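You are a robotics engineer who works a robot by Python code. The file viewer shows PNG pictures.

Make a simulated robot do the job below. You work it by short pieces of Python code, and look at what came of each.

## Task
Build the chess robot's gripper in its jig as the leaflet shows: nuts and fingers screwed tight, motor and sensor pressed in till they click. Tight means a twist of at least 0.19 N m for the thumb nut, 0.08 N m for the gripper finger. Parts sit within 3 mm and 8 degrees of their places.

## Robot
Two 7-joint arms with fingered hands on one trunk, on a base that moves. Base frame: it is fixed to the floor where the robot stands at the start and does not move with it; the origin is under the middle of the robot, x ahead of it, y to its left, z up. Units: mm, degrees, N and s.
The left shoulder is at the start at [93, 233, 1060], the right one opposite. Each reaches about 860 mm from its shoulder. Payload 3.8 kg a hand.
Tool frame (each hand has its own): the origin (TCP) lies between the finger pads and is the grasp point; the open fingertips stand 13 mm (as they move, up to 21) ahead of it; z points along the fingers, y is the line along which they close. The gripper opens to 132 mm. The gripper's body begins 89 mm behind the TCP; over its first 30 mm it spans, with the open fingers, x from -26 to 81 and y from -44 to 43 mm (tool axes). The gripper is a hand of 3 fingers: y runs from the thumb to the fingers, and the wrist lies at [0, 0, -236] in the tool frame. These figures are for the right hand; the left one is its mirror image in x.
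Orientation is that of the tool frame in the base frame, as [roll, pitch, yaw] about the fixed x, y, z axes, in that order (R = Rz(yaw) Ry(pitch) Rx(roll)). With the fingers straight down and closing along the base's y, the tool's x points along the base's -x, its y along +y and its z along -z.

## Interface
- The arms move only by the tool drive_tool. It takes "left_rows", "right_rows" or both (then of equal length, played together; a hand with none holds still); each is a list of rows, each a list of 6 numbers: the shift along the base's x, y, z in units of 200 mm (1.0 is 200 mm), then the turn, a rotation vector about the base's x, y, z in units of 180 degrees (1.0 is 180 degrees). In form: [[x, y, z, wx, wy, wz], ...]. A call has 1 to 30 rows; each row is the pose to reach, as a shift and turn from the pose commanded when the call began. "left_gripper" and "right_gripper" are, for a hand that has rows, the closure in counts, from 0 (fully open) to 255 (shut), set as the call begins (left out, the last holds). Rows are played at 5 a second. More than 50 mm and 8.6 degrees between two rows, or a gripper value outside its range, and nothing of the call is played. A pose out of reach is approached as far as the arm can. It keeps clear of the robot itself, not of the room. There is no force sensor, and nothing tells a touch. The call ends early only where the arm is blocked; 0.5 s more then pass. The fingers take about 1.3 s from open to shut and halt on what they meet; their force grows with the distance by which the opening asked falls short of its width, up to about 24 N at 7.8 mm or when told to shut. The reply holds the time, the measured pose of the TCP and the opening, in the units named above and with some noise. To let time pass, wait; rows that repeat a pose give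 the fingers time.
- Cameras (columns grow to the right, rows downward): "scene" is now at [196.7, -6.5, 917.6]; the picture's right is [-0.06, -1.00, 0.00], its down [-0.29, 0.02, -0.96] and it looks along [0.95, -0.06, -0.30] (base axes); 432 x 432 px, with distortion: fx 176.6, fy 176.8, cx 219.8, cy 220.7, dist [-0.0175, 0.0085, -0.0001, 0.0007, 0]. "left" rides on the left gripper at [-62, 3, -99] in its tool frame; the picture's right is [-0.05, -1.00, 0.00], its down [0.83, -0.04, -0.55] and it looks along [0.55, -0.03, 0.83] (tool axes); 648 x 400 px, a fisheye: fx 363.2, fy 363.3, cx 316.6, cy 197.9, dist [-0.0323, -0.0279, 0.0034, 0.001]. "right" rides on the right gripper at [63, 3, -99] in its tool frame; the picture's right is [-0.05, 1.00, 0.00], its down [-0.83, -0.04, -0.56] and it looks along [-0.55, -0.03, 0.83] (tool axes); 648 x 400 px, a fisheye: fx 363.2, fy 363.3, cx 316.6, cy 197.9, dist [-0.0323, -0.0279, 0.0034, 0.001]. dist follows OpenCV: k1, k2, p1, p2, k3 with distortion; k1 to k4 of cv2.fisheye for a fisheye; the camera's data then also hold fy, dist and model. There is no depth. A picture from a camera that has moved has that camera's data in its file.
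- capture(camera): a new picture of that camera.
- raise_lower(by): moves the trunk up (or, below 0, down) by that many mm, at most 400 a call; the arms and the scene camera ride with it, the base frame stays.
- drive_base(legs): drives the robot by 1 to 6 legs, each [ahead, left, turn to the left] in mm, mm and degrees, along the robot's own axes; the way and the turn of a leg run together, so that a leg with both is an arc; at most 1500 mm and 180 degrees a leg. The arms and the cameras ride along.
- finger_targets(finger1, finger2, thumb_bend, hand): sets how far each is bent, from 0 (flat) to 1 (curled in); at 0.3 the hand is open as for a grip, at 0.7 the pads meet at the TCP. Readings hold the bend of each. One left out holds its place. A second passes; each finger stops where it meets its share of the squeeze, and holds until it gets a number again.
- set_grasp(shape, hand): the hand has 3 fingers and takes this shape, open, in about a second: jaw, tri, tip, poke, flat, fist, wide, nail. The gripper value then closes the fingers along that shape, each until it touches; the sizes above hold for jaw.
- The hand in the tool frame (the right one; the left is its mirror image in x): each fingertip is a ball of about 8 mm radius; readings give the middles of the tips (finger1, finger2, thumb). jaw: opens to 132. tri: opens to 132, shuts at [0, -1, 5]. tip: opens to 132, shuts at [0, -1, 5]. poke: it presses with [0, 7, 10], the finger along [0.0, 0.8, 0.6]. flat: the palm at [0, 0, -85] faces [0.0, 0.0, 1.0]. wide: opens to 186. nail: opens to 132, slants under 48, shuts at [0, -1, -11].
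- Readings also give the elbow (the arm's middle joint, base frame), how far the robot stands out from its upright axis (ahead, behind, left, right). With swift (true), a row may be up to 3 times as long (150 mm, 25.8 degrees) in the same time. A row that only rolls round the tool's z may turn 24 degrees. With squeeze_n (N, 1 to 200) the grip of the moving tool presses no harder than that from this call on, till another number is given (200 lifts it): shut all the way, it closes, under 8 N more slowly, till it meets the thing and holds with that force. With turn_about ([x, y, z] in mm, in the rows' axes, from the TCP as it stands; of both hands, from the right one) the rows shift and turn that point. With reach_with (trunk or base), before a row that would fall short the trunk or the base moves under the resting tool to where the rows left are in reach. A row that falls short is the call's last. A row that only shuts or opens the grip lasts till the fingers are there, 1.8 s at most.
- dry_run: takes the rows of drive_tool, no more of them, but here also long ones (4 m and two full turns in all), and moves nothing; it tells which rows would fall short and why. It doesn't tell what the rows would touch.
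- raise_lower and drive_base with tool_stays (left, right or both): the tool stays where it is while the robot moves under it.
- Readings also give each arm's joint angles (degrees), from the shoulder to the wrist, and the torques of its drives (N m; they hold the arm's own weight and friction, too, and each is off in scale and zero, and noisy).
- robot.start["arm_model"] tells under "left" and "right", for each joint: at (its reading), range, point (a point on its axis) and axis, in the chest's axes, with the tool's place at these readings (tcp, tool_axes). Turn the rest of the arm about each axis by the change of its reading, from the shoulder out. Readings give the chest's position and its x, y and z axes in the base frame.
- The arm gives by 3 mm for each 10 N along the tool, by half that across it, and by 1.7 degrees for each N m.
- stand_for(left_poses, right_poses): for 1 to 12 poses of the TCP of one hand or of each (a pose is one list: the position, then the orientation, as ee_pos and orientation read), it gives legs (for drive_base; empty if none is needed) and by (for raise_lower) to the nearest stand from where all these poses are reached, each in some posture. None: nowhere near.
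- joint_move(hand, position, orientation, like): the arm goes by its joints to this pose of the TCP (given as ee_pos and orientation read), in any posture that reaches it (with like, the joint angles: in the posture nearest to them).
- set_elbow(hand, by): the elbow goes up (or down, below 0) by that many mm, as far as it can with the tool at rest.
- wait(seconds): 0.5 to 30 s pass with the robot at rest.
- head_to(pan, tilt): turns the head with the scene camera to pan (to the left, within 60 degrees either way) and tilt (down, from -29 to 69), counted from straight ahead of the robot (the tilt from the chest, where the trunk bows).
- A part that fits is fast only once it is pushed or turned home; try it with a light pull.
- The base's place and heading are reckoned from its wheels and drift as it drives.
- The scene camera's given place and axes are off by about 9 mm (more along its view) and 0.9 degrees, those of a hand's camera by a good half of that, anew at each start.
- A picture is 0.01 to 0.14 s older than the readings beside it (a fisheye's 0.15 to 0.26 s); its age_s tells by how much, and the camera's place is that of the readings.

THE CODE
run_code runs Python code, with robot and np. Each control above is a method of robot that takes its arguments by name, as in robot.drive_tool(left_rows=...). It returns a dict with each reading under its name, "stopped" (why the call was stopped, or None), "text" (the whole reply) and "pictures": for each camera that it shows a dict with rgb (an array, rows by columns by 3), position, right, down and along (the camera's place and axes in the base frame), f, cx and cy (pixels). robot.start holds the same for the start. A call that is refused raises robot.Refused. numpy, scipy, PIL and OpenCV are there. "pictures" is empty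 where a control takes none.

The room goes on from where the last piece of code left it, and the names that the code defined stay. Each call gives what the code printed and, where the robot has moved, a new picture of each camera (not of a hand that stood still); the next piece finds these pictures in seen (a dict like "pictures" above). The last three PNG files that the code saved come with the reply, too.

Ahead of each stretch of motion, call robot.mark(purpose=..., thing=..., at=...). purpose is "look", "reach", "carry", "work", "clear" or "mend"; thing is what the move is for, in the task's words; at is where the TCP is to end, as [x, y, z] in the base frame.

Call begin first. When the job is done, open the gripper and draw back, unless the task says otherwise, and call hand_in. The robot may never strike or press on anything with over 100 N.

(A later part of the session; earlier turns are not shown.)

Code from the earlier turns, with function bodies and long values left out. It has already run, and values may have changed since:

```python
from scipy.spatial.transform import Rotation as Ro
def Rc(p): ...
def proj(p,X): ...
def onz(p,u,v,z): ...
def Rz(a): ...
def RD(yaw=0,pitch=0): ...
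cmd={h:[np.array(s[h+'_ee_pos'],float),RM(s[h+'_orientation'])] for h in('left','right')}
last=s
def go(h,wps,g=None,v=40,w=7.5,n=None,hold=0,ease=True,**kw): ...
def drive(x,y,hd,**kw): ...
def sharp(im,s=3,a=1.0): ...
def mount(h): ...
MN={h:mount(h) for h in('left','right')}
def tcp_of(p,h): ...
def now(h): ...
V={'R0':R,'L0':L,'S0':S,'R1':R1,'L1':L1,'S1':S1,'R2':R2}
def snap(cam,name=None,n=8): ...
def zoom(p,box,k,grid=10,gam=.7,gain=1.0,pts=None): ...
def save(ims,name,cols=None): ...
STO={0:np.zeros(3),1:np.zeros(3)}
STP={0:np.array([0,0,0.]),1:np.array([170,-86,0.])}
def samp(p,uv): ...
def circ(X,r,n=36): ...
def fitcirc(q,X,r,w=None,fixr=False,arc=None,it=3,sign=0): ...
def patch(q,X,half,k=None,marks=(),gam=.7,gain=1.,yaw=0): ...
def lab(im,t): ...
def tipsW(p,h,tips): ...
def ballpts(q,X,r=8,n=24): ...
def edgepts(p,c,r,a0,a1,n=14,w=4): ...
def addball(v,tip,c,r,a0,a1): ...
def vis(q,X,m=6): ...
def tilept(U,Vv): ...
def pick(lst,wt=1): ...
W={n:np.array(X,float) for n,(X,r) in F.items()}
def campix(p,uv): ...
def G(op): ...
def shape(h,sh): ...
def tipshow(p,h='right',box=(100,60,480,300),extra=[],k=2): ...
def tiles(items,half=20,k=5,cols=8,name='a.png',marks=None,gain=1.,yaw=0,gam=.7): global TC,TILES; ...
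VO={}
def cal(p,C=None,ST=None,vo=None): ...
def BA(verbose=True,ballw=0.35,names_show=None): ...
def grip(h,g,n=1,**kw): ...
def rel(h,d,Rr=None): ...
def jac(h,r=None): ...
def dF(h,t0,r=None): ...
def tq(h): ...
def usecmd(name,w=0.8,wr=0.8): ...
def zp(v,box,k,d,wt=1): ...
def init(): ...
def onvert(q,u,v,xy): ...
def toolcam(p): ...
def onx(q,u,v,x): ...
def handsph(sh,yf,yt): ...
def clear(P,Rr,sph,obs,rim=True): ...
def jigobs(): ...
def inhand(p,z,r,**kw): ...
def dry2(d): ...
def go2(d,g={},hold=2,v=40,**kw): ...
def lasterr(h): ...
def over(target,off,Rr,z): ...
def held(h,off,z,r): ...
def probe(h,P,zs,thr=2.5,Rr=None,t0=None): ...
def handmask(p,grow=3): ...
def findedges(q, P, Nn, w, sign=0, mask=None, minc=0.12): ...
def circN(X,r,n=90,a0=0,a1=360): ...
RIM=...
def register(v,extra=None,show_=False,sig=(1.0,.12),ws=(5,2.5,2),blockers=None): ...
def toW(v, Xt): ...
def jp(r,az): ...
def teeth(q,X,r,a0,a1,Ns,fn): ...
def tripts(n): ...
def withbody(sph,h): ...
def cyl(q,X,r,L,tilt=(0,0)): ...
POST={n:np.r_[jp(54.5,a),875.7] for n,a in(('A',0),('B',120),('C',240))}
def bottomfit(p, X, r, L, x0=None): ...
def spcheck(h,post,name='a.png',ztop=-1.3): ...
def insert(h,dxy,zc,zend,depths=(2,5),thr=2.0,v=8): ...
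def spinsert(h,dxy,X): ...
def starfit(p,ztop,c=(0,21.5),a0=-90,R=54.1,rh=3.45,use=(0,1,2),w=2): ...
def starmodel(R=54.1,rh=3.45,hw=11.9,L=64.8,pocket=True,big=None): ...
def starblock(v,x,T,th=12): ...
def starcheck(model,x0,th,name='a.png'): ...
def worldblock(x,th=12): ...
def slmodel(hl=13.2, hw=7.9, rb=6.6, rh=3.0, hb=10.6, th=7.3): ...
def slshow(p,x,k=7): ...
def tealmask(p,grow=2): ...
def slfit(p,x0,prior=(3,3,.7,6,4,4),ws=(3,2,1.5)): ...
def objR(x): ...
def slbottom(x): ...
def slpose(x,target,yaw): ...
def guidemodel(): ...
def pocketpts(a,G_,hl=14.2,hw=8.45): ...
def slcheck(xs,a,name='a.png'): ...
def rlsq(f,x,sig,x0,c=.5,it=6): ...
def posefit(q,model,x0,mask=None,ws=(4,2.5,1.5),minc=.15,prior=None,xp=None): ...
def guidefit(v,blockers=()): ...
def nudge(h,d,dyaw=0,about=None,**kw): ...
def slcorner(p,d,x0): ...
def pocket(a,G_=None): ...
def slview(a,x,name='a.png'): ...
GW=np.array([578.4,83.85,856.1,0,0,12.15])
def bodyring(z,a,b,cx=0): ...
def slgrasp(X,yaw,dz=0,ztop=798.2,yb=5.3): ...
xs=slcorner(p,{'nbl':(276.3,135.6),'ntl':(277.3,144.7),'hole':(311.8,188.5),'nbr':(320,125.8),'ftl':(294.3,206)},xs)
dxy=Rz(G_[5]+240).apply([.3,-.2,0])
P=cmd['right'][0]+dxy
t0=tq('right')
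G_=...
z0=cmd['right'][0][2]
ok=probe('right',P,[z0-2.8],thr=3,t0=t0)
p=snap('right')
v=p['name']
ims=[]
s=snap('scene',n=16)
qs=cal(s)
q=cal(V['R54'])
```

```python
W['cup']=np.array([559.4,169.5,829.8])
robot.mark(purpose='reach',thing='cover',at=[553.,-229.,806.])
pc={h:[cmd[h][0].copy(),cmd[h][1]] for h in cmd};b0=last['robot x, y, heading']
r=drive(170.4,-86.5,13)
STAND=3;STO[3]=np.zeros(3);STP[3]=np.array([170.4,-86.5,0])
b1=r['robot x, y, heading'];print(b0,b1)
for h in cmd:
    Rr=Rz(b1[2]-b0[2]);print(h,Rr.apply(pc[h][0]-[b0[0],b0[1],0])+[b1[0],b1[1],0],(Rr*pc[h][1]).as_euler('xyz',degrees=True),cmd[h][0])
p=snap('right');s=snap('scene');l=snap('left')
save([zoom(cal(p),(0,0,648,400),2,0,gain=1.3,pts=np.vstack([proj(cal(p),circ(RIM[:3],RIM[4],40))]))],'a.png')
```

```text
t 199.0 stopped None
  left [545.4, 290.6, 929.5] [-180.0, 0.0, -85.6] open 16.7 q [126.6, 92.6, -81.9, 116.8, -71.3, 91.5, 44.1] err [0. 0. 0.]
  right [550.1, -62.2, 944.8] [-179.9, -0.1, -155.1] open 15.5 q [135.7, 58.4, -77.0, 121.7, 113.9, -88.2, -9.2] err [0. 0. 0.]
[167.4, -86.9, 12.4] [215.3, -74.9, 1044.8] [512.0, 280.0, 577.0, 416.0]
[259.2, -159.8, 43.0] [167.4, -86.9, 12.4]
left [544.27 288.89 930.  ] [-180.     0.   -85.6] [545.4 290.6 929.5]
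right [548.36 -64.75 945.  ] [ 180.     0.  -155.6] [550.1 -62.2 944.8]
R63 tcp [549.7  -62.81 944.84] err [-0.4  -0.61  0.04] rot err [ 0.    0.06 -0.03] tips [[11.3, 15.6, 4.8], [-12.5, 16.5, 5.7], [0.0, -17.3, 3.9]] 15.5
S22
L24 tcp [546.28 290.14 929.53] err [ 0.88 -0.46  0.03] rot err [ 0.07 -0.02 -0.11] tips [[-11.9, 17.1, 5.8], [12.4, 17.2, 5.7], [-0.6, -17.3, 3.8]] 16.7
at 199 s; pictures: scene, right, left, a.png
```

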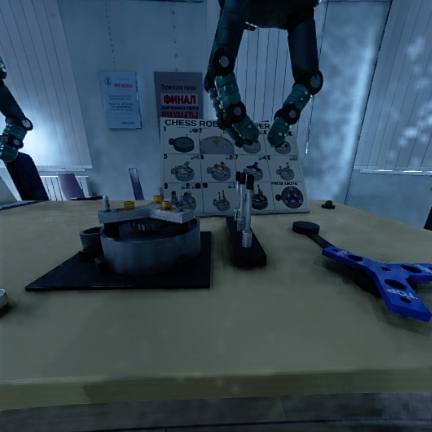

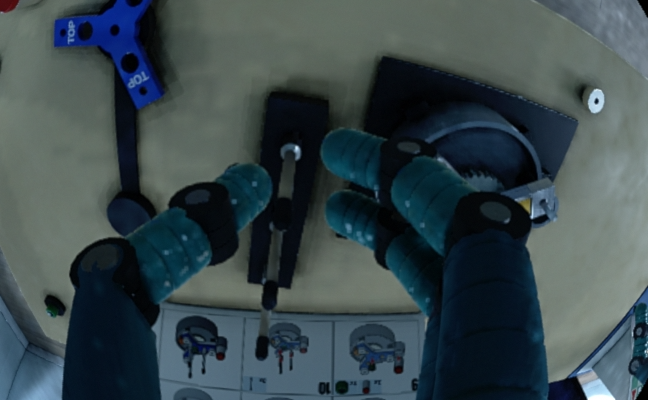

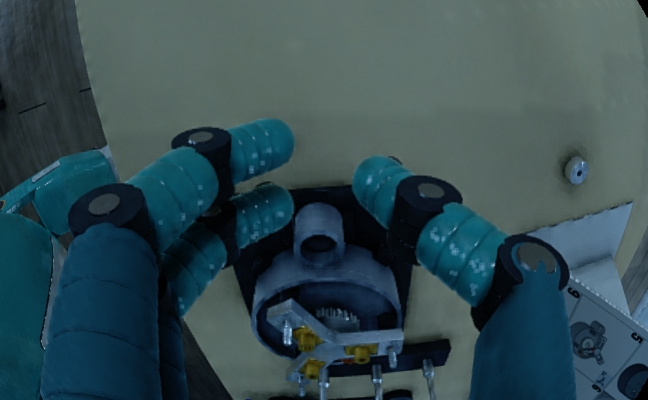

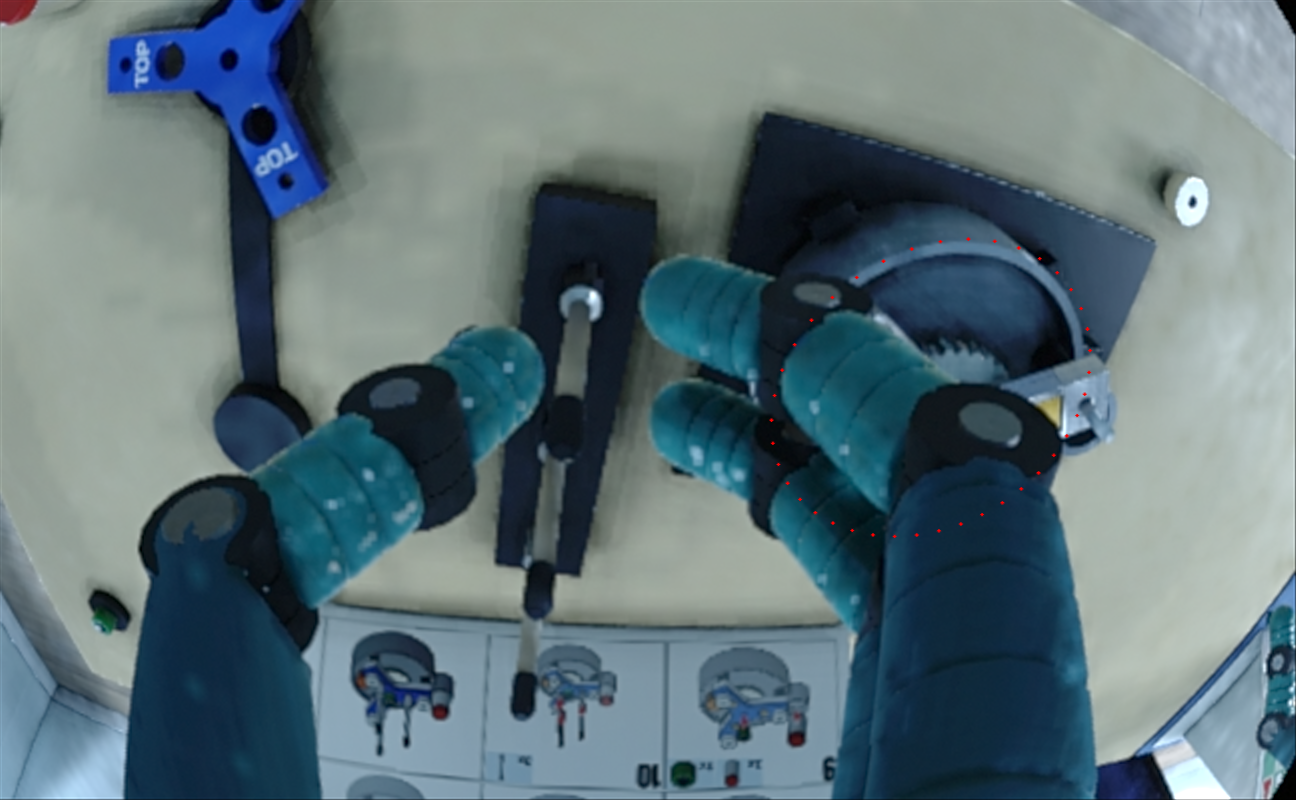

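```python
cmd['right']=[np.array([549.9,-62.5,945.]),RD(24.9)];cmd['left']=[np.array([545.8,290.4,930.]),RD(94.4)]
for v in('R63','L24'):
    V[v]['cmd']={h:list(cmd[h]) for h in cmd};usecmd(v,1,.5);register(v,sig=(4,.1),ws=(5,3,2),blockers=worldblock(GW))
register('S22',sig=(4,.1),ws=(3,2,1.5));register('S19',sig=(4,.1),ws=(3,2,1.5))
q=cal(V['R63']);ql=cal(V['L24'])
print('cov',onz(q,114.5,29.7,802.8),W['covC']);print('nutN',fitcirc(q,onz(q,596,100.5,795.8),12),W['nutN']);print('nutF',fitcirc(ql,onz(ql,579,172,795.8),12),W['nutF'])
save([zoom(q,(40,0,200,120),8,10,gain=1.4)],'a.png')
```

```text
R63 reg [-2.46  1.71  0.1   0.01  0.    0.  ] n 70 med px 0.22
L24 reg [-1.41  2.56  1.81  0.39  0.05 -0.  ] n 118 med px 0.24
S22 reg [-1.1   1.86  0.26 -0.16  0.04  0.01] n 133 med px 0.27
S19 reg [-0.66 -0.57  0.31 -0.03  0.07 -0.  ] n 145 med px 0.26
cov [ 553.4  -207.57  802.8 ] [ 553.81 -208.04  803.  ]
nutN (array([443.81, 178.9 , 795.8 ]), np.float64(12.103762040076592), np.float64(0.1343728139275084)) [443.9  179.03 795.6 ]
nutF (array([787.3 , 256.85, 795.8 ]), np.float64(12.0998586934147), np.float64(0.1346693143988775)) [784.97 257.03 795.97]
at 199 s; pictures: a.png
```

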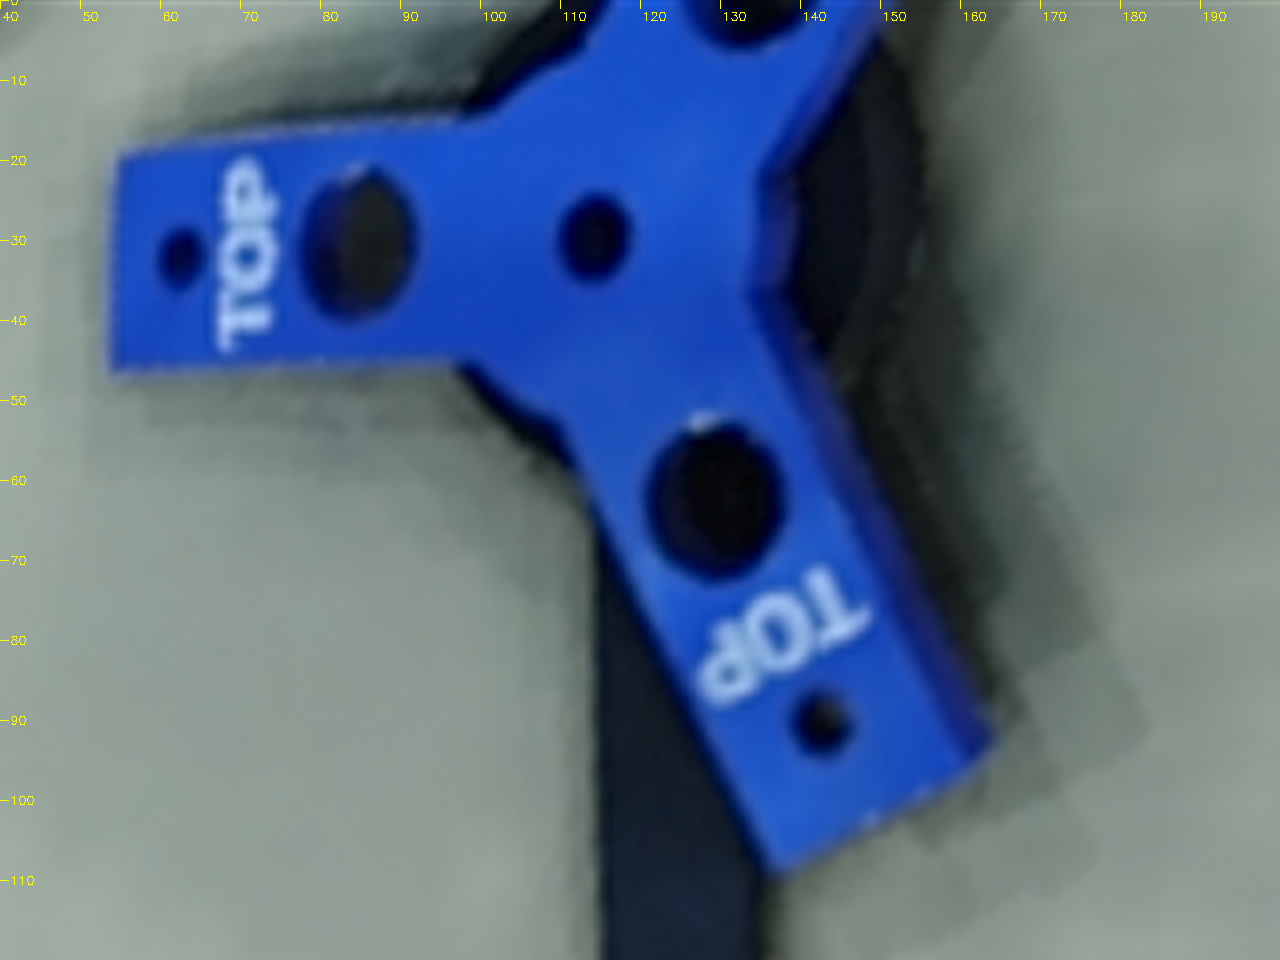

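```python
STO[3]=np.array([-1.9,2.1,0.])
for v in('R63','L24','S22'): VO[v][:2]-=STO[3][:2]
cmd['right'][0]+=[-2.46,1.71,0];cmd['left'][0]+=[-1.41,2.56,0]
def usecmd(name,w=0.8,wr=0.8):
    p=V[name];h=p['cam']
    if 'pos0' not in p: p['pos0']=np.array(p['position']);p['R0']=Rc(p).copy()
    U,_,Vt=np.linalg.svd(p['R0']);Rt=Ro.from_matrix(U@Vt@MN[h][1].T);P=p['pos0']-Rt.apply(MN[h][0])
    Pc,Rc_=p['cmd'][h];Pc=Pc-np.r_[STO[p['stand']][:2],0];P=P+w*(Pc-P);Rt=Ro.from_rotvec(wr*(Rc_*Rt.inv()).as_rotvec())*Rt
    M=Rt.as_matrix()@MN[h][1];p['position']=P+Rt.apply(MN[h][0]);p['right'],p['down'],p['along']=M.T;p['_R']=M
def lasterr(h): return np.array(last[h+'_ee_pos'])+np.r_[STO[STAND][:2],0]-cmd[h][0]
q=cal(V['R63']);qs=cal(V['S22'])
for uv,r0 in[((114.5,29.7),4.5),((84.8,30.5),7.5),((62.5,32.3),3.5),((129.3,62.3),7.5),((142.7,90.3),3.5)]:
    X,r_,e=fitcirc(q,onz(q,*uv,802.8),r0,w=1.5);d=X-[553.4,-207.6,802.8];print(X,round(r_,2),'r %.2f az %.1f'%(np.hypot(*d[:2]),np.degrees(np.arctan2(d[1],d[0]))))
for uv,z in[((134.5,29),802.8),((105,51),802.8),((149,22),795),((155,22),780.5),((54.7,19.5),802.8),((53.7,46.5),802.8),((136.5,109.5),802.8),((161,95),802.8)]:
    X=onz(q,*uv,z);print(X,np.hypot(X[0]-553.4,X[1]+207.6))
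X=onz(q,161,95,802.8);print(onvert(q,164.3,92.5,X))
save([zoom(qs,(310,235,432,330),10,10,gain=1.3,pts=proj(qs,np.vstack([circ([553.4,-207.6,795],26,20),Rz(-78).apply(starmodel(big=(29.9,7.5))[0])+[553.4,-207.6,802.8]])))],'a.png')
```

```text
[ 553.51 -207.82  802.8 ] 4.01 r 0.25 az -64.3
[ 559.27 -236.42  802.8 ] 7.6 r 29.42 az -78.5
[ 564.31 -260.28  802.8 ] 3.17 r 53.79 az -78.3
[ 575.51 -188.18  802.8 ] 7.52 r 29.43 az 41.3
[ 593.64 -172.    802.8 ] 3.0 r 53.73 az 41.5
[ 549.39 -190.31  802.8 ] 17.752913114989152
[ 571.4  -212.14  802.8 ] 18.561382408256836
[ 543.61 -183.3   795.  ] 26.200400451451557
[ 545.83 -184.29  780.5 ] 24.5100378936375
[ 554.82 -272.75  802.8 ] 65.16591632236525
[ 577.8 -268.2  802.8] 65.32722813611794
[ 610.24 -174.11  802.8 ] 65.97228875171376
[ 592.7 -156.2  802.8] 64.70195075898475
[ 592.8  -156.08  796.39]
at 199 s; pictures: a.png
```

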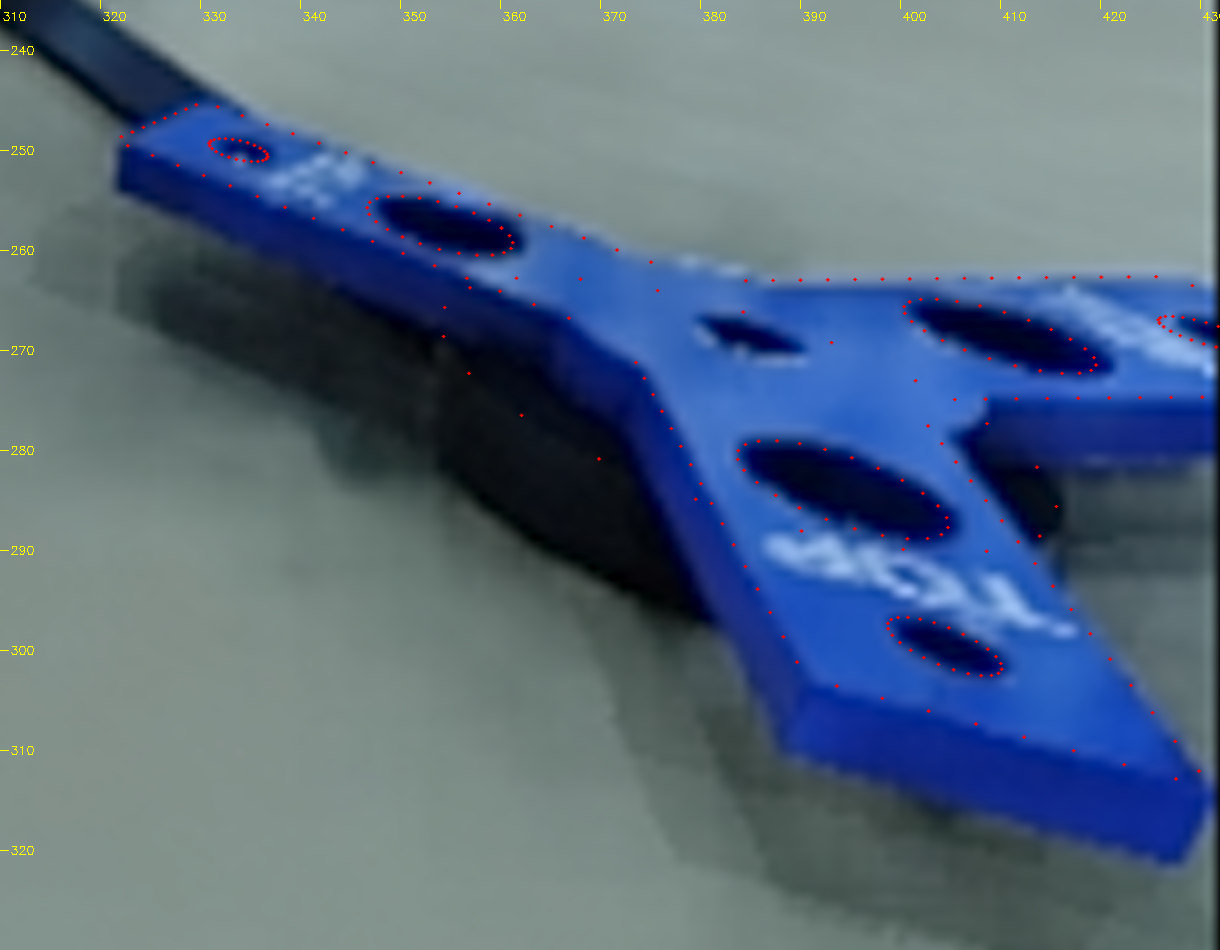

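```python
CM=starmodel(R=54.3,rh=3.4,hw=11.9,L=64.9,big=(29.7,7.65))
keep=np.hypot(CM[0][:,0],CM[0][:,1])>20.5;CM=(CM[0][keep],CM[1][keep])
a,b=circN([0,0,0],4.05,24);CM=(np.vstack([CM[0],a]),np.vstack([CM[1],b]))
xc,e,uv,T=posefit(q,CM,[553.5,-207.8,801.3,0,0,-78.4],prior=[3,3,3,.05,.05,2],ws=(3,2,1.5));print(xc,e,len(uv))
Rh=RD(xc[5]+90);P=over(xc,[0,21.5],Rh,xc[2]+3.2)
robot.mark(purpose='reach',thing='cover',at=[float(x) for x in P])
wps=[([550,-150,915],RD(18)),(P+[0,0,32],Rh)]
if dry2({'right':wps}):
    go('right',wps,g=G(106),v=30,hold=2,squeeze_n=200)
    p=snap('right');v=p['name'];usecmd(v,.8,.5);q=cal(p)
    xc2,e,uv,T=posefit(q,CM,xc,mask=handmask(p),prior=[3,3,3,.05,.05,2],ws=(4,2,1.5));print(xc2,e,len(uv))
    save(zoom(q,(100,0,560,340),3,20,gain=1.3,pts=np.vstack([uv,proj(q,circ([xc2[0],xc2[1],795],25,40))])),'a.png')
```

```text
[ 553.98 -208.66  800.85    0.01   -0.    -78.52] 0.22699234723758904 201
every row is in reach
t 201.2 stopped None
  right [558.9, -229.6, 836.1] [-179.9, -0.4, -168.7] open 104.5 q [118.1, 91.1, -83.7, 142.3, 98.5, -79.1, -12.1] err [0.64 0.13 0.05]
R64 tcp [ 558.05 -230.86  836.03] err [-0.21 -1.14 -0.02] rot err [-0.07  0.33 -0.15] tips [[12.0, 60.4, 4.7], [-12.2, 60.3, 4.9], [-0.2, -61.7, 4.0]] 104.5
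[ 553.04 -207.51  801.46    0.01   -0.01  -78.34] 0.24190706456541156 271
at 201 s; pictures: scene, right, a.png
```

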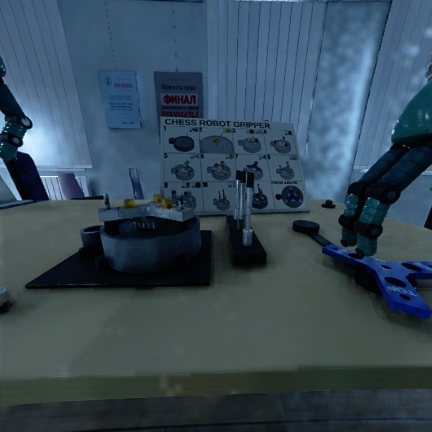

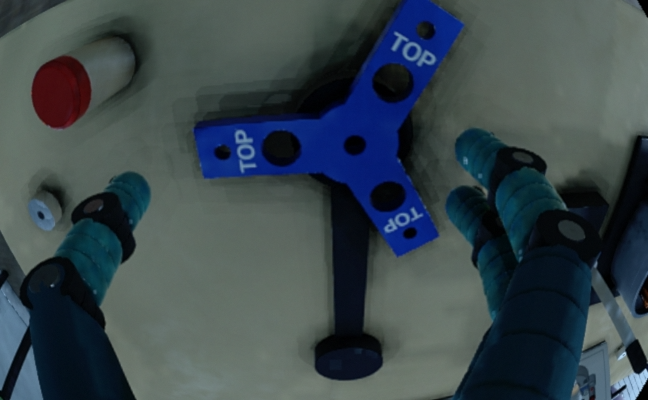

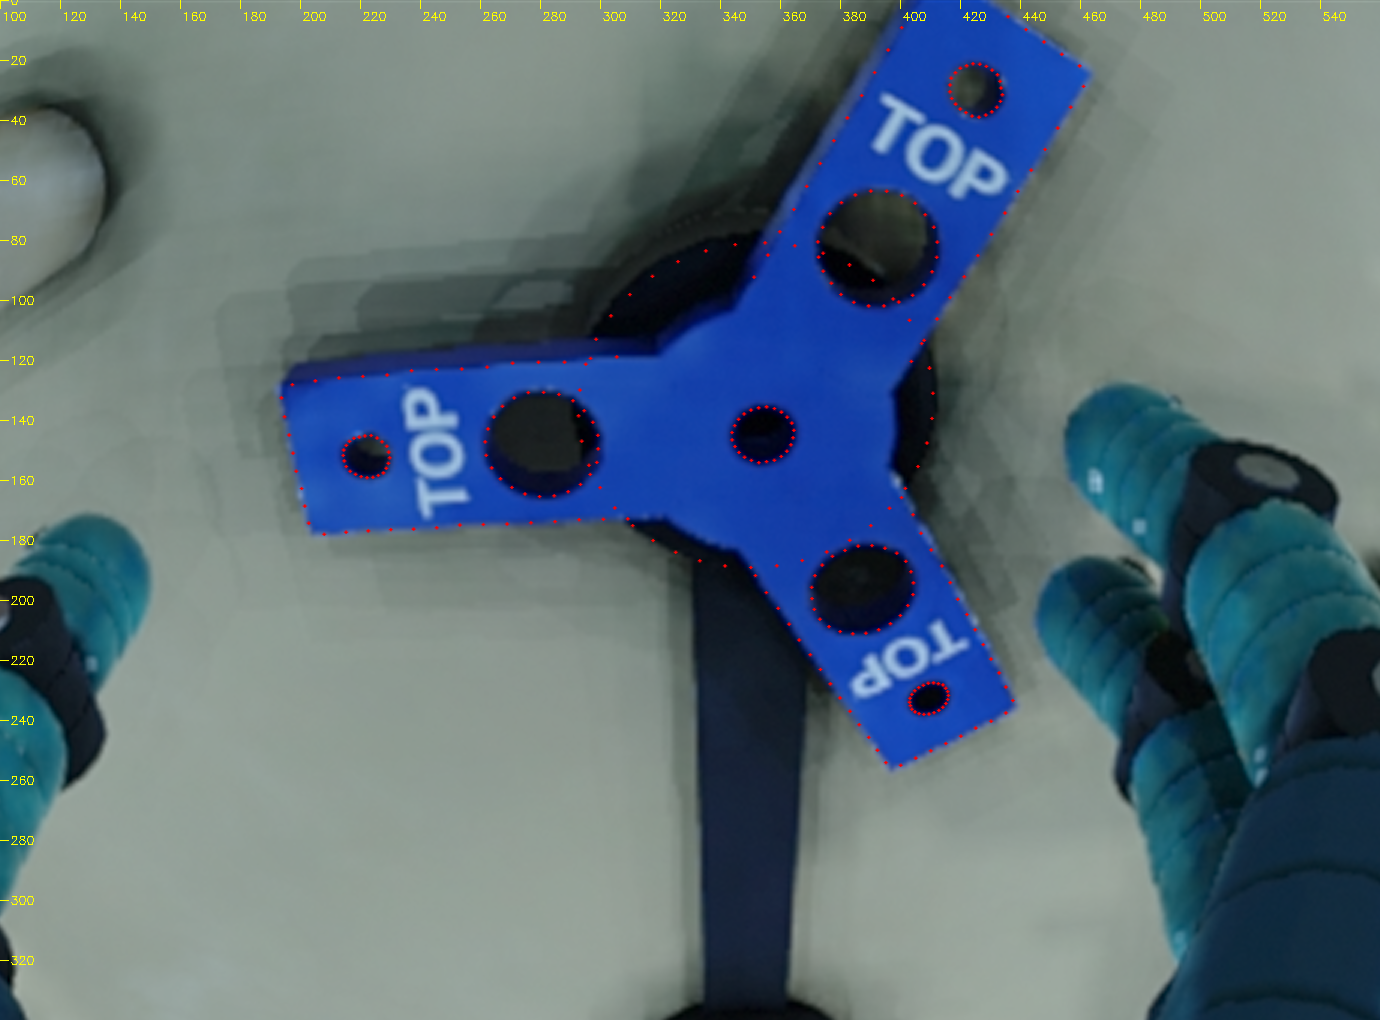

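```python
Rh=RD(xc2[5]+90);P=over(xc2,[-0.1,21.5],Rh,804.0)
if dry2({'right':[(P,Rh)]}):
    go('right',[(P+[0,0,14],Rh),(P,Rh)],v=12,hold=2)
    p=snap('right');t=toolcam(p)
    xt,e,uv,T=posefit(t,CM,[0,21.5,2.6,0,0,-90],mask=handmask(p),prior=[3,3,3,.5,.5,2],ws=(4,2,1.5));print(xt,e,len(uv))
    save(zoom(p,(100,0,560,340),3,20,gain=1.3,pts=uv),'a.png')
```

```text
every row is in reach
t 202.7 stopped None
  right [559.4, -228.8, 803.9] [-180.0, 0.1, -168.4] open 104.5 q [115.4, 89.2, -88.0, 142.6, 91.7, -75.5, -10.5] err [ 2.11 -0.21 -0.1 ]
R65 tcp [ 558.47 -229.14  806.  ] err [ 1.18 -0.55  2.  ] rot err [-0.04 -0.01  0.09] tips [[12.0, 60.4, 4.7], [-12.2, 60.3, 4.9], [-0.2, -61.7, 4.0]] 104.5
[  0.84  21.49   2.35  -0.17   0.24 -89.95] 0.25579184000648236 272
at 203 s; pictures: scene, right, a.png
```

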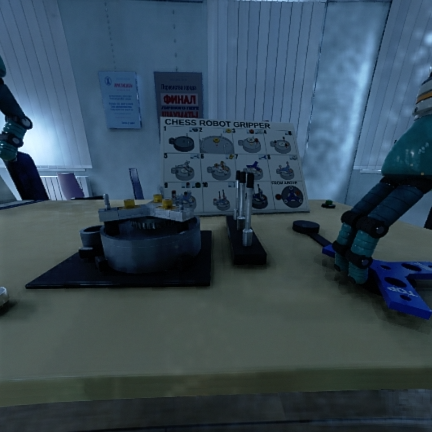

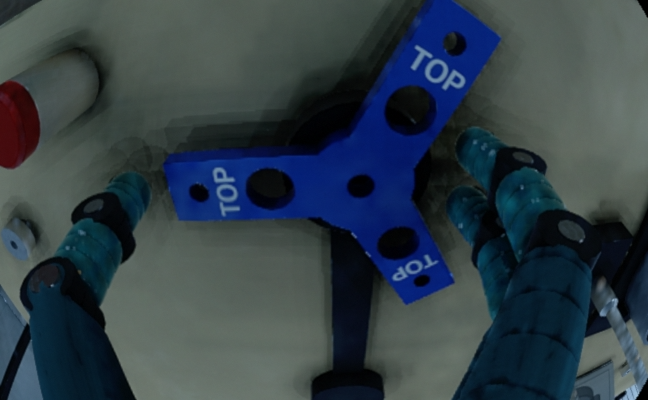

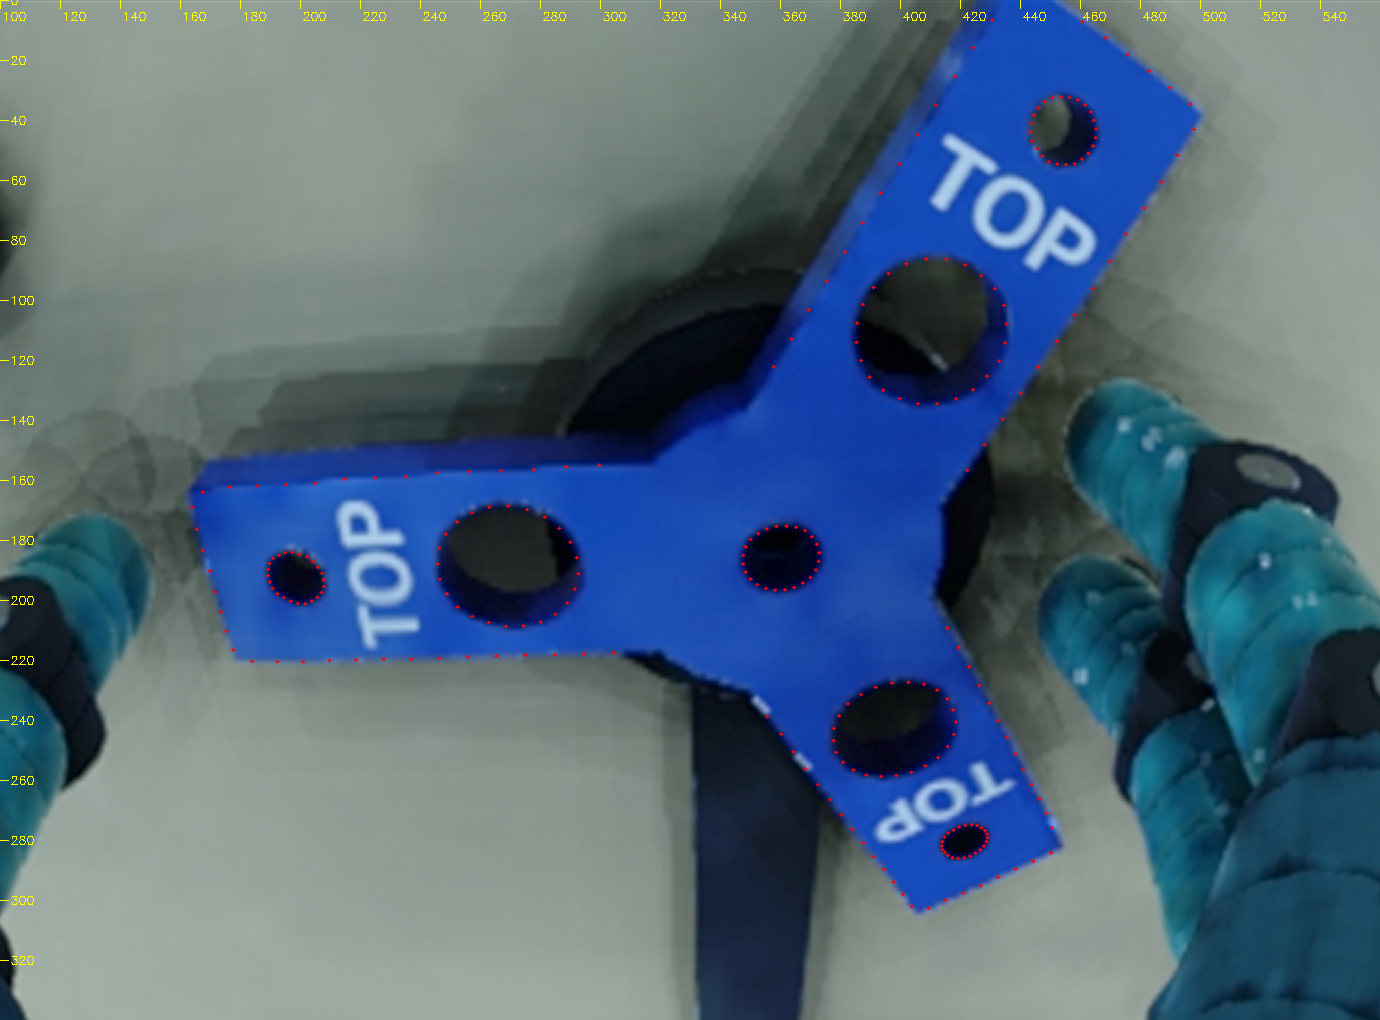

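```python
print('thick',onvert(t,166.5,154.3,onz(t,163,164,2.35)))
grip('right',255,n=2,squeeze_n=14)
robot.mark(purpose='carry',thing='cover',at=[572.,64.,866.])
go('right',[(P+[0,0,12],Rh),(P+[2,4,45],Rh)],v=14,hold=2)
p=snap('right');t=toolcam(p)
xt,e,uv,T=posefit(t,CM,xt,mask=handmask(p),prior=[3,3,3,3,3,3],ws=(4,2,1.5));print(xt,e,len(uv))
save(zoom(p,(100,0,560,340),3,20,gain=1.3,pts=uv),'a.png')
```

```text
thick [ 13.48 -43.72   8.08]
t 204.6 stopped None
  right [559.4, -228.9, 804.0] [-180.0, 0.1, -168.4] open 78.4 q [115.4, 89.2, -88.0, 142.6, 91.7, -75.5, -10.5] err [ 2.11 -0.31  0.  ]
t 206.0 stopped None
  right [560.8, -226.6, 849.5] [-180.0, 0.1, -168.4] open 78.0 q [120.5, 90.6, -83.3, 141.6, 100.6, -80.3, -12.3] err [ 1.51 -2.01  0.5 ]
R66 tcp [ 560.48 -226.56  848.97] err [ 1.2  -1.97 -0.03] rot err [-0.17  0.   -0.09] tips [[11.4, 47.2, 5.0], [-11.6, 47.2, 5.2], [0.0, -51.3, 4.3]] 78.0
[  0.57  20.38   2.92  -0.2   -0.08 -90.08] 0.2590715409235246 234
at 206 s; pictures: scene, right, a.png
```

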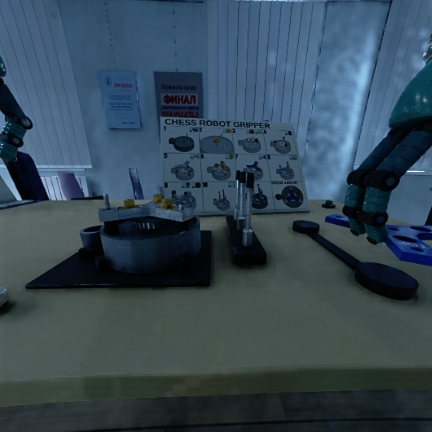

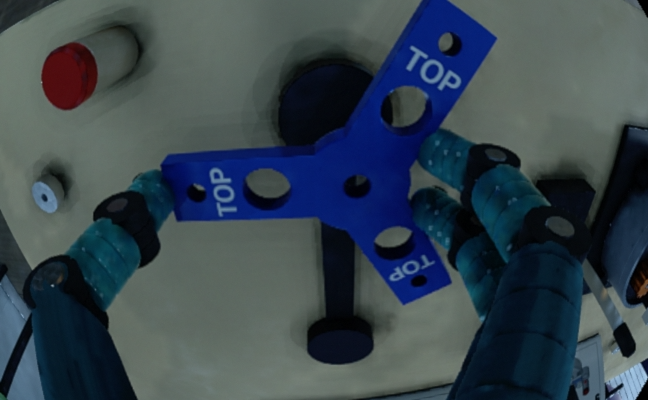

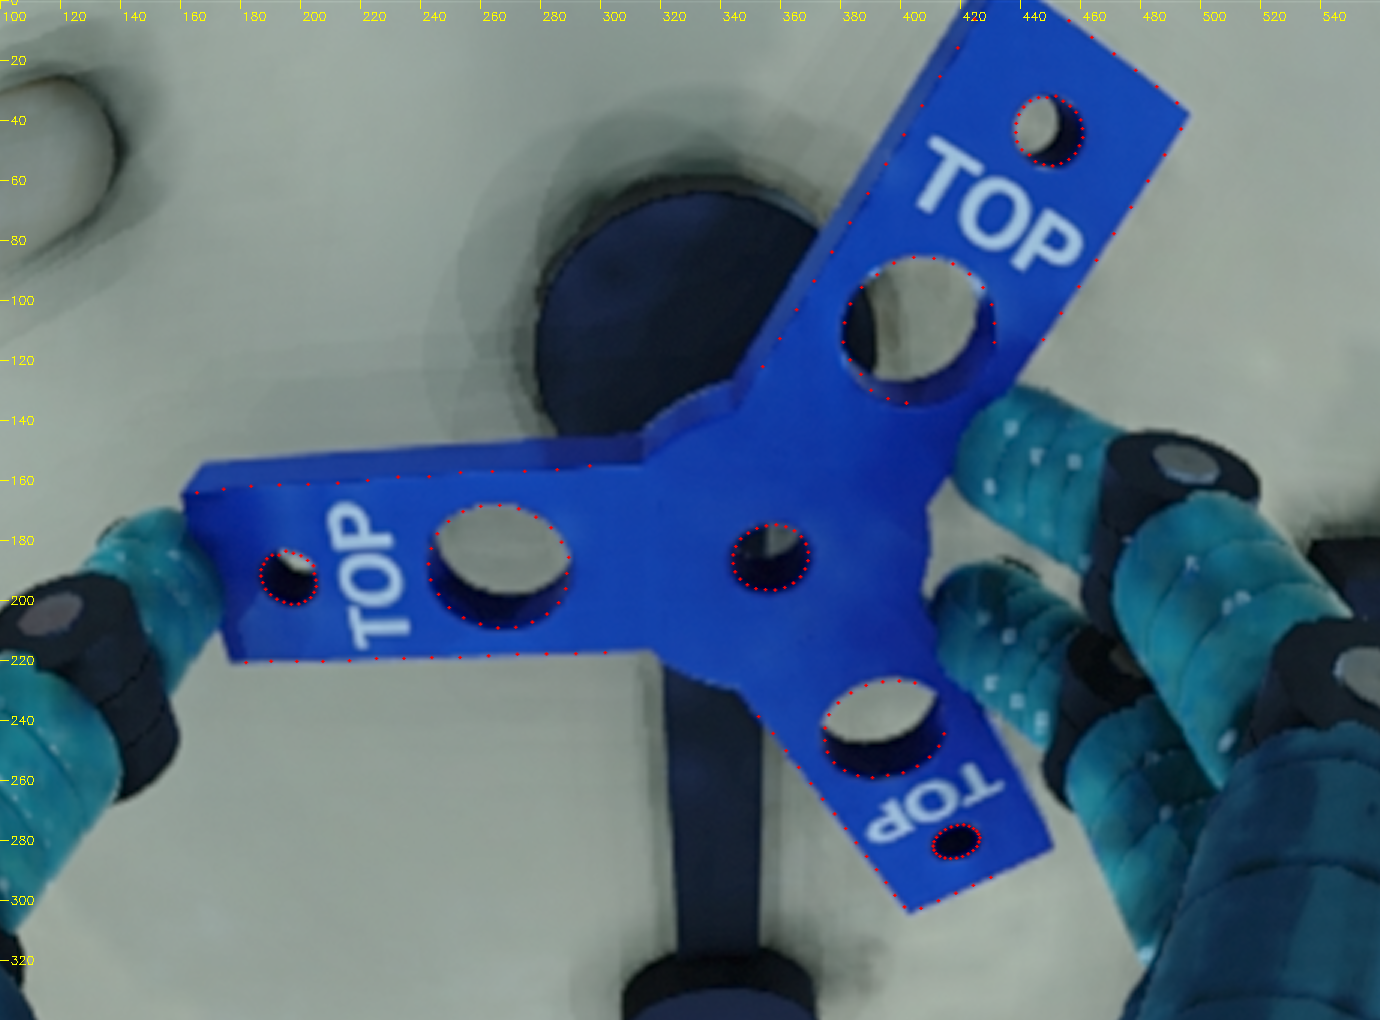

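```python
PC=np.mean([POST[n] for n in 'ABC'],0);print(PC,POST,[np.degrees(np.arctan2(*(POST[n]-PC)[1::-1]))%120 for n in 'ABC'])
Rp=RD(12.15-30-0.08)
Pp=over(PC,xt[:2],Rp,875.7+8.9+4)
wps=[([562,-195,908],RD(8)),([566,-110,942],RD(-3)),([570,20,938],RD(-15)),(Pp+[0,0,18],Rp),(Pp,Rp)]
if dry2({'right':wps}):
    go('right',wps,v=32,hold=2)
    v,xt,c,az=starcheck(CM,xt,6)
```

```text
[578.17  84.68 875.7 ] {'A': array([631.46,  96.1 , 875.7 ]), 'B': array([541.63, 125.12, 875.7 ]), 'C': array([561.42,  32.82, 875.7 ])} [np.float64(12.099999999999984), np.float64(12.100000000000023), np.float64(12.100000000000023)]
every row is in reach
t 209.1 stopped None
  right [574.5, 64.1, 888.7] [180.0, -0.3, 162.3] open 78.1 q [136.2, 36.3, -86.0, 99.0, 108.5, -81.6, 30.2] err [ 2.07 -1.02  0.1 ]
R67 tcp [573.8   63.49 888.39] err [ 1.37 -1.62 -0.21] rot err [0.07 0.28 0.32] tips [[11.4, 47.2, 5.0], [-11.6, 47.2, 5.2], [0.0, -51.3, 4.3]] 78.1
in hand [  0.41  20.26   2.52  -0.55   0.4  -90.27] 0.2553386746531079
R67 reg [ 0.71 -0.93 -0.24 -0.02 -0.01 -0.01] n 71 med px 0.23
holes [[562.43  32.23 879.27]
 [542.17 123.71 880.45]
 [631.53  95.52 879.6 ]] centre [578.71  83.82 879.77] az mod [12.49 12.49 12.49]
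at 209 s; pictures: scene, right, a.png
```

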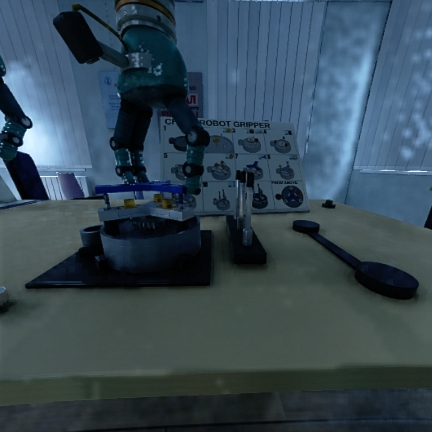

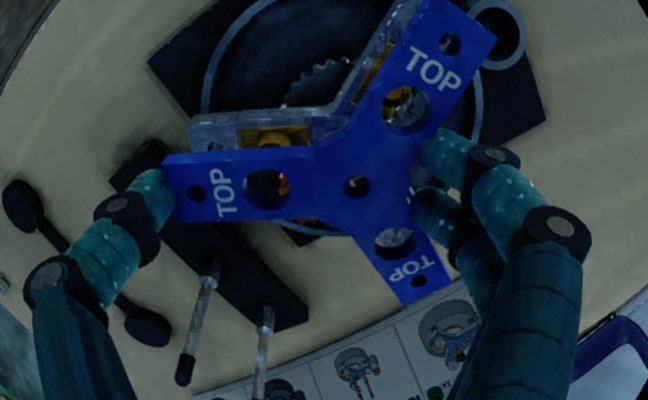

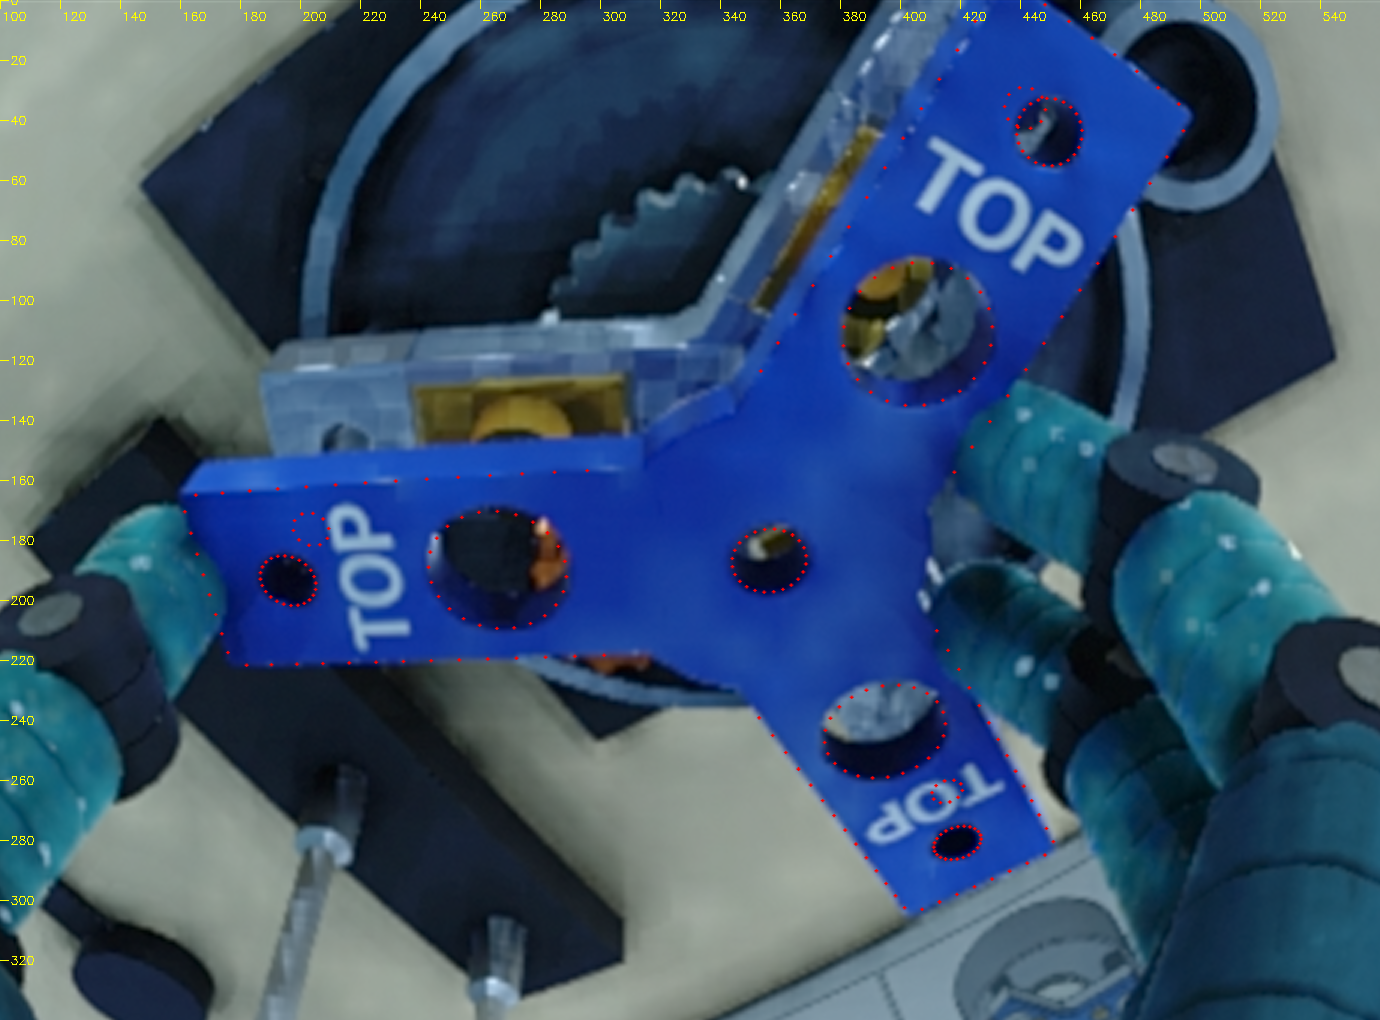

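```python
cw=np.array([c[0],c[1],0]);P0,R0=cmd['right']
Rn=Rz(-.35)*R0;Pn=cw+Rz(-.35).apply(P0-cw)+[-.45,.45,0]
zc=P0[2]-(c[2]-875.7)   # TCP height at which the cover's underside meets the tips
go('right',[([Pn[0],Pn[1],zc+2],Rn)],v=8,quiet=True);t0=tq('right')
ok=probe('right',Pn,[zc-2,zc-5,zc-8],thr=2.5,t0=t0);print(ok)
v,xt,c,az=starcheck(CM,xt,6)
```

```text
z 882.5274277450197 F -0.8 read [-0.97 -0.4   0.17] cam [ 0.98 -0.33 -0.07]
z 879.5274277450197 F -0.2 read [ 1.13  0.2  -0.83] cam [ 0.1  -2.41  0.62]
z 876.5274277450197 F -0.6 read [-0.27  0.2  -0.73] cam [ 0.52 -1.26 -1.3 ]
True
R68 tcp [572.39  64.35 875.23] err [ 0.52 -1.26 -1.3 ] rot err [0.12 0.32 0.06] tips [[11.4, 47.2, 5.0], [-11.6, 47.2, 5.2], [0.0, -51.3, 4.3]] 78.1
in hand [  0.49  20.29   2.43  -0.23   0.34 -90.19] 0.26810657412104344
R68 reg [ 0.9  -0.92  2.93 -0.01 -0.06 -0.01] n 78 med px 0.17
holes [[561.4   33.03 870.36]
 [542.02 124.71 871.07]
 [631.1   95.65 870.34]] centre [578.17  84.46 870.59] az mod [11.94 11.94 11.94]
at 211 s; pictures: scene, right, a.png
```

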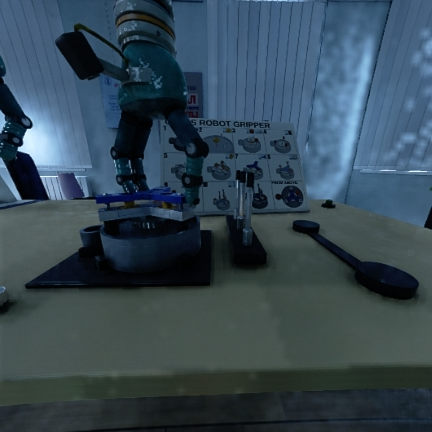

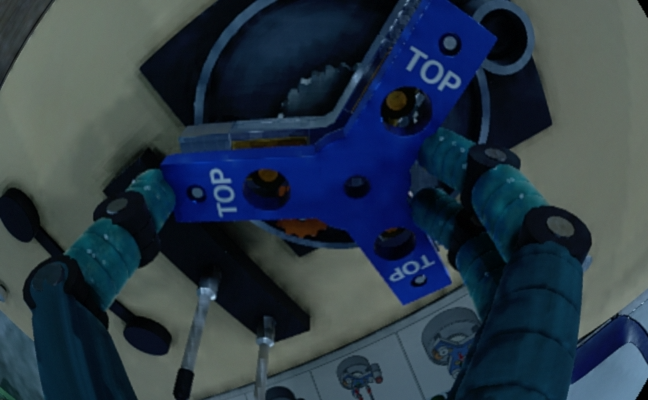

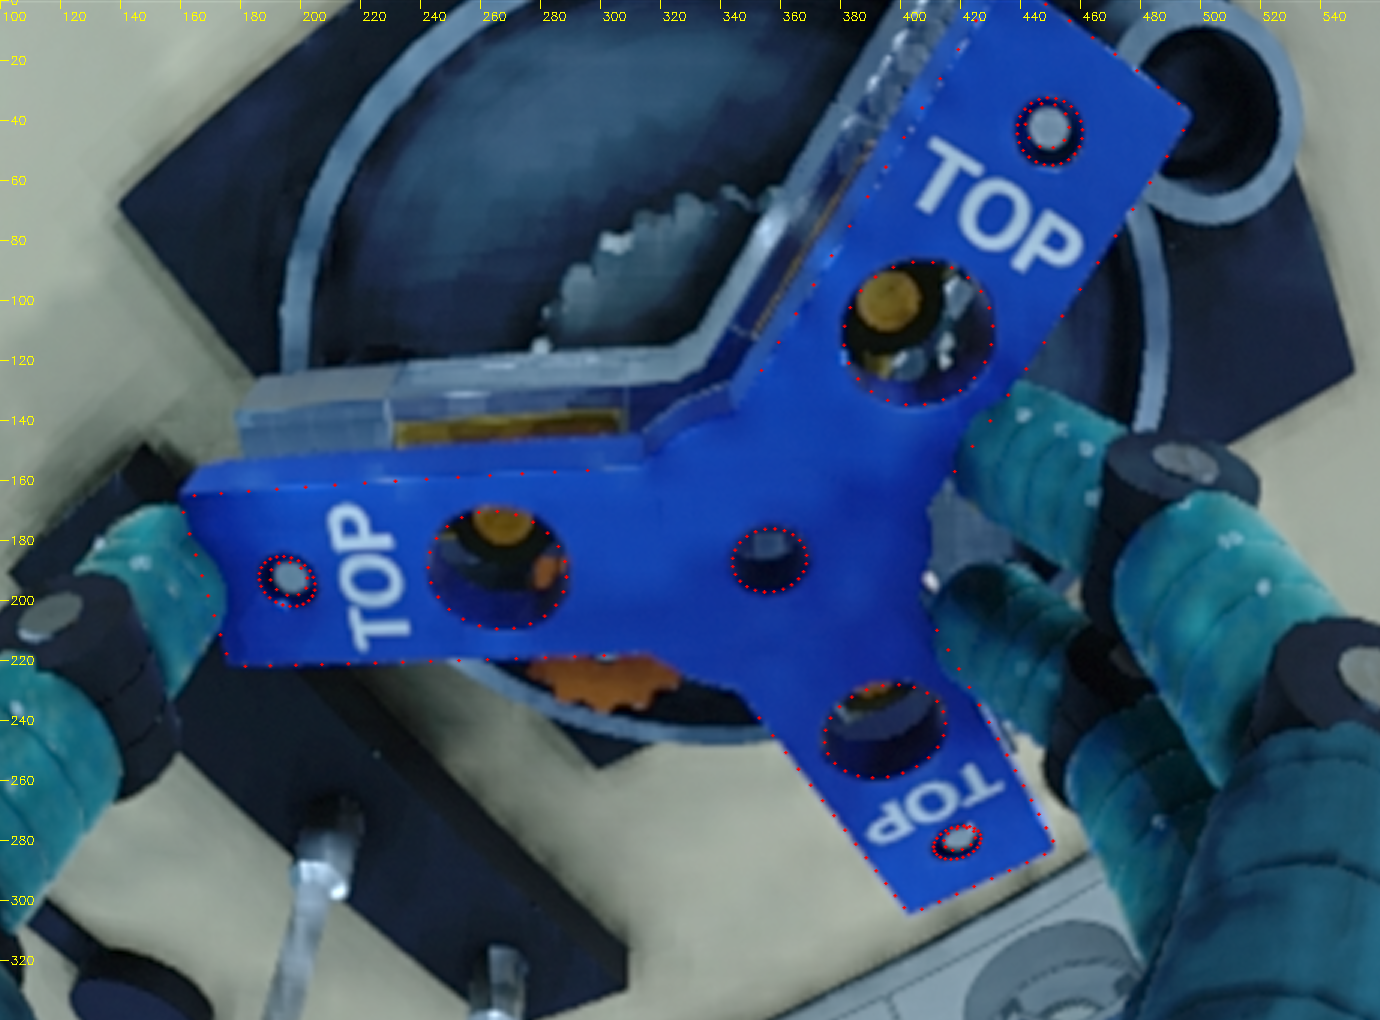

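```python
ok=probe('right',Pn,[zc-11.5,zc-15,zc-18,zc-19.6],thr=3,t0=t0);print(ok)
grip('right',None,n=1,quiet=True);print(dF('right',t0))
v,xt,c,az=starcheck(CM,xt,6)
```

```text
z 873.0274277450197 F -0.2 read [-0.07  0.2   0.07] cam [ 2.   -1.5  -0.36]
z 869.5274277450197 F -0.8 read [-0.87 -0.1  -0.23] cam [ 1.93 -1.46  0.78]
z 866.5274277450197 F 0.0 read [ 0.23  0.8  -0.73] cam [ 1.91 -1.82  0.37]
z 864.9274277450197 F 2.6 read [0.23 0.9  0.57] cam [ 2.03 -1.68  1.67]
True
2.0245816430361114
R69 tcp [573.78  63.9  866.6 ] err [ 1.91 -1.7   1.67] rot err [0.01 0.19 0.01] tips [[12.0, 45.4, 4.9], [-11.6, 47.2, 5.2], [0.0, -51.3, 4.3]] 77.6
in hand [  0.62  20.4    2.13   0.34   0.09 -89.99] 0.33193698777788394
R69 reg [ 0.45 -0.56  0.45 -0.01 -0.01 -0.01] n 87 med px 0.22
holes [[561.13  33.35 858.28]
 [542.12 125.1  857.88]
 [631.09  95.69 857.6 ]] centre [578.11  84.71 857.92] az mod [11.7 11.7 11.7]
at 214 s; pictures: scene, right, a.png
```

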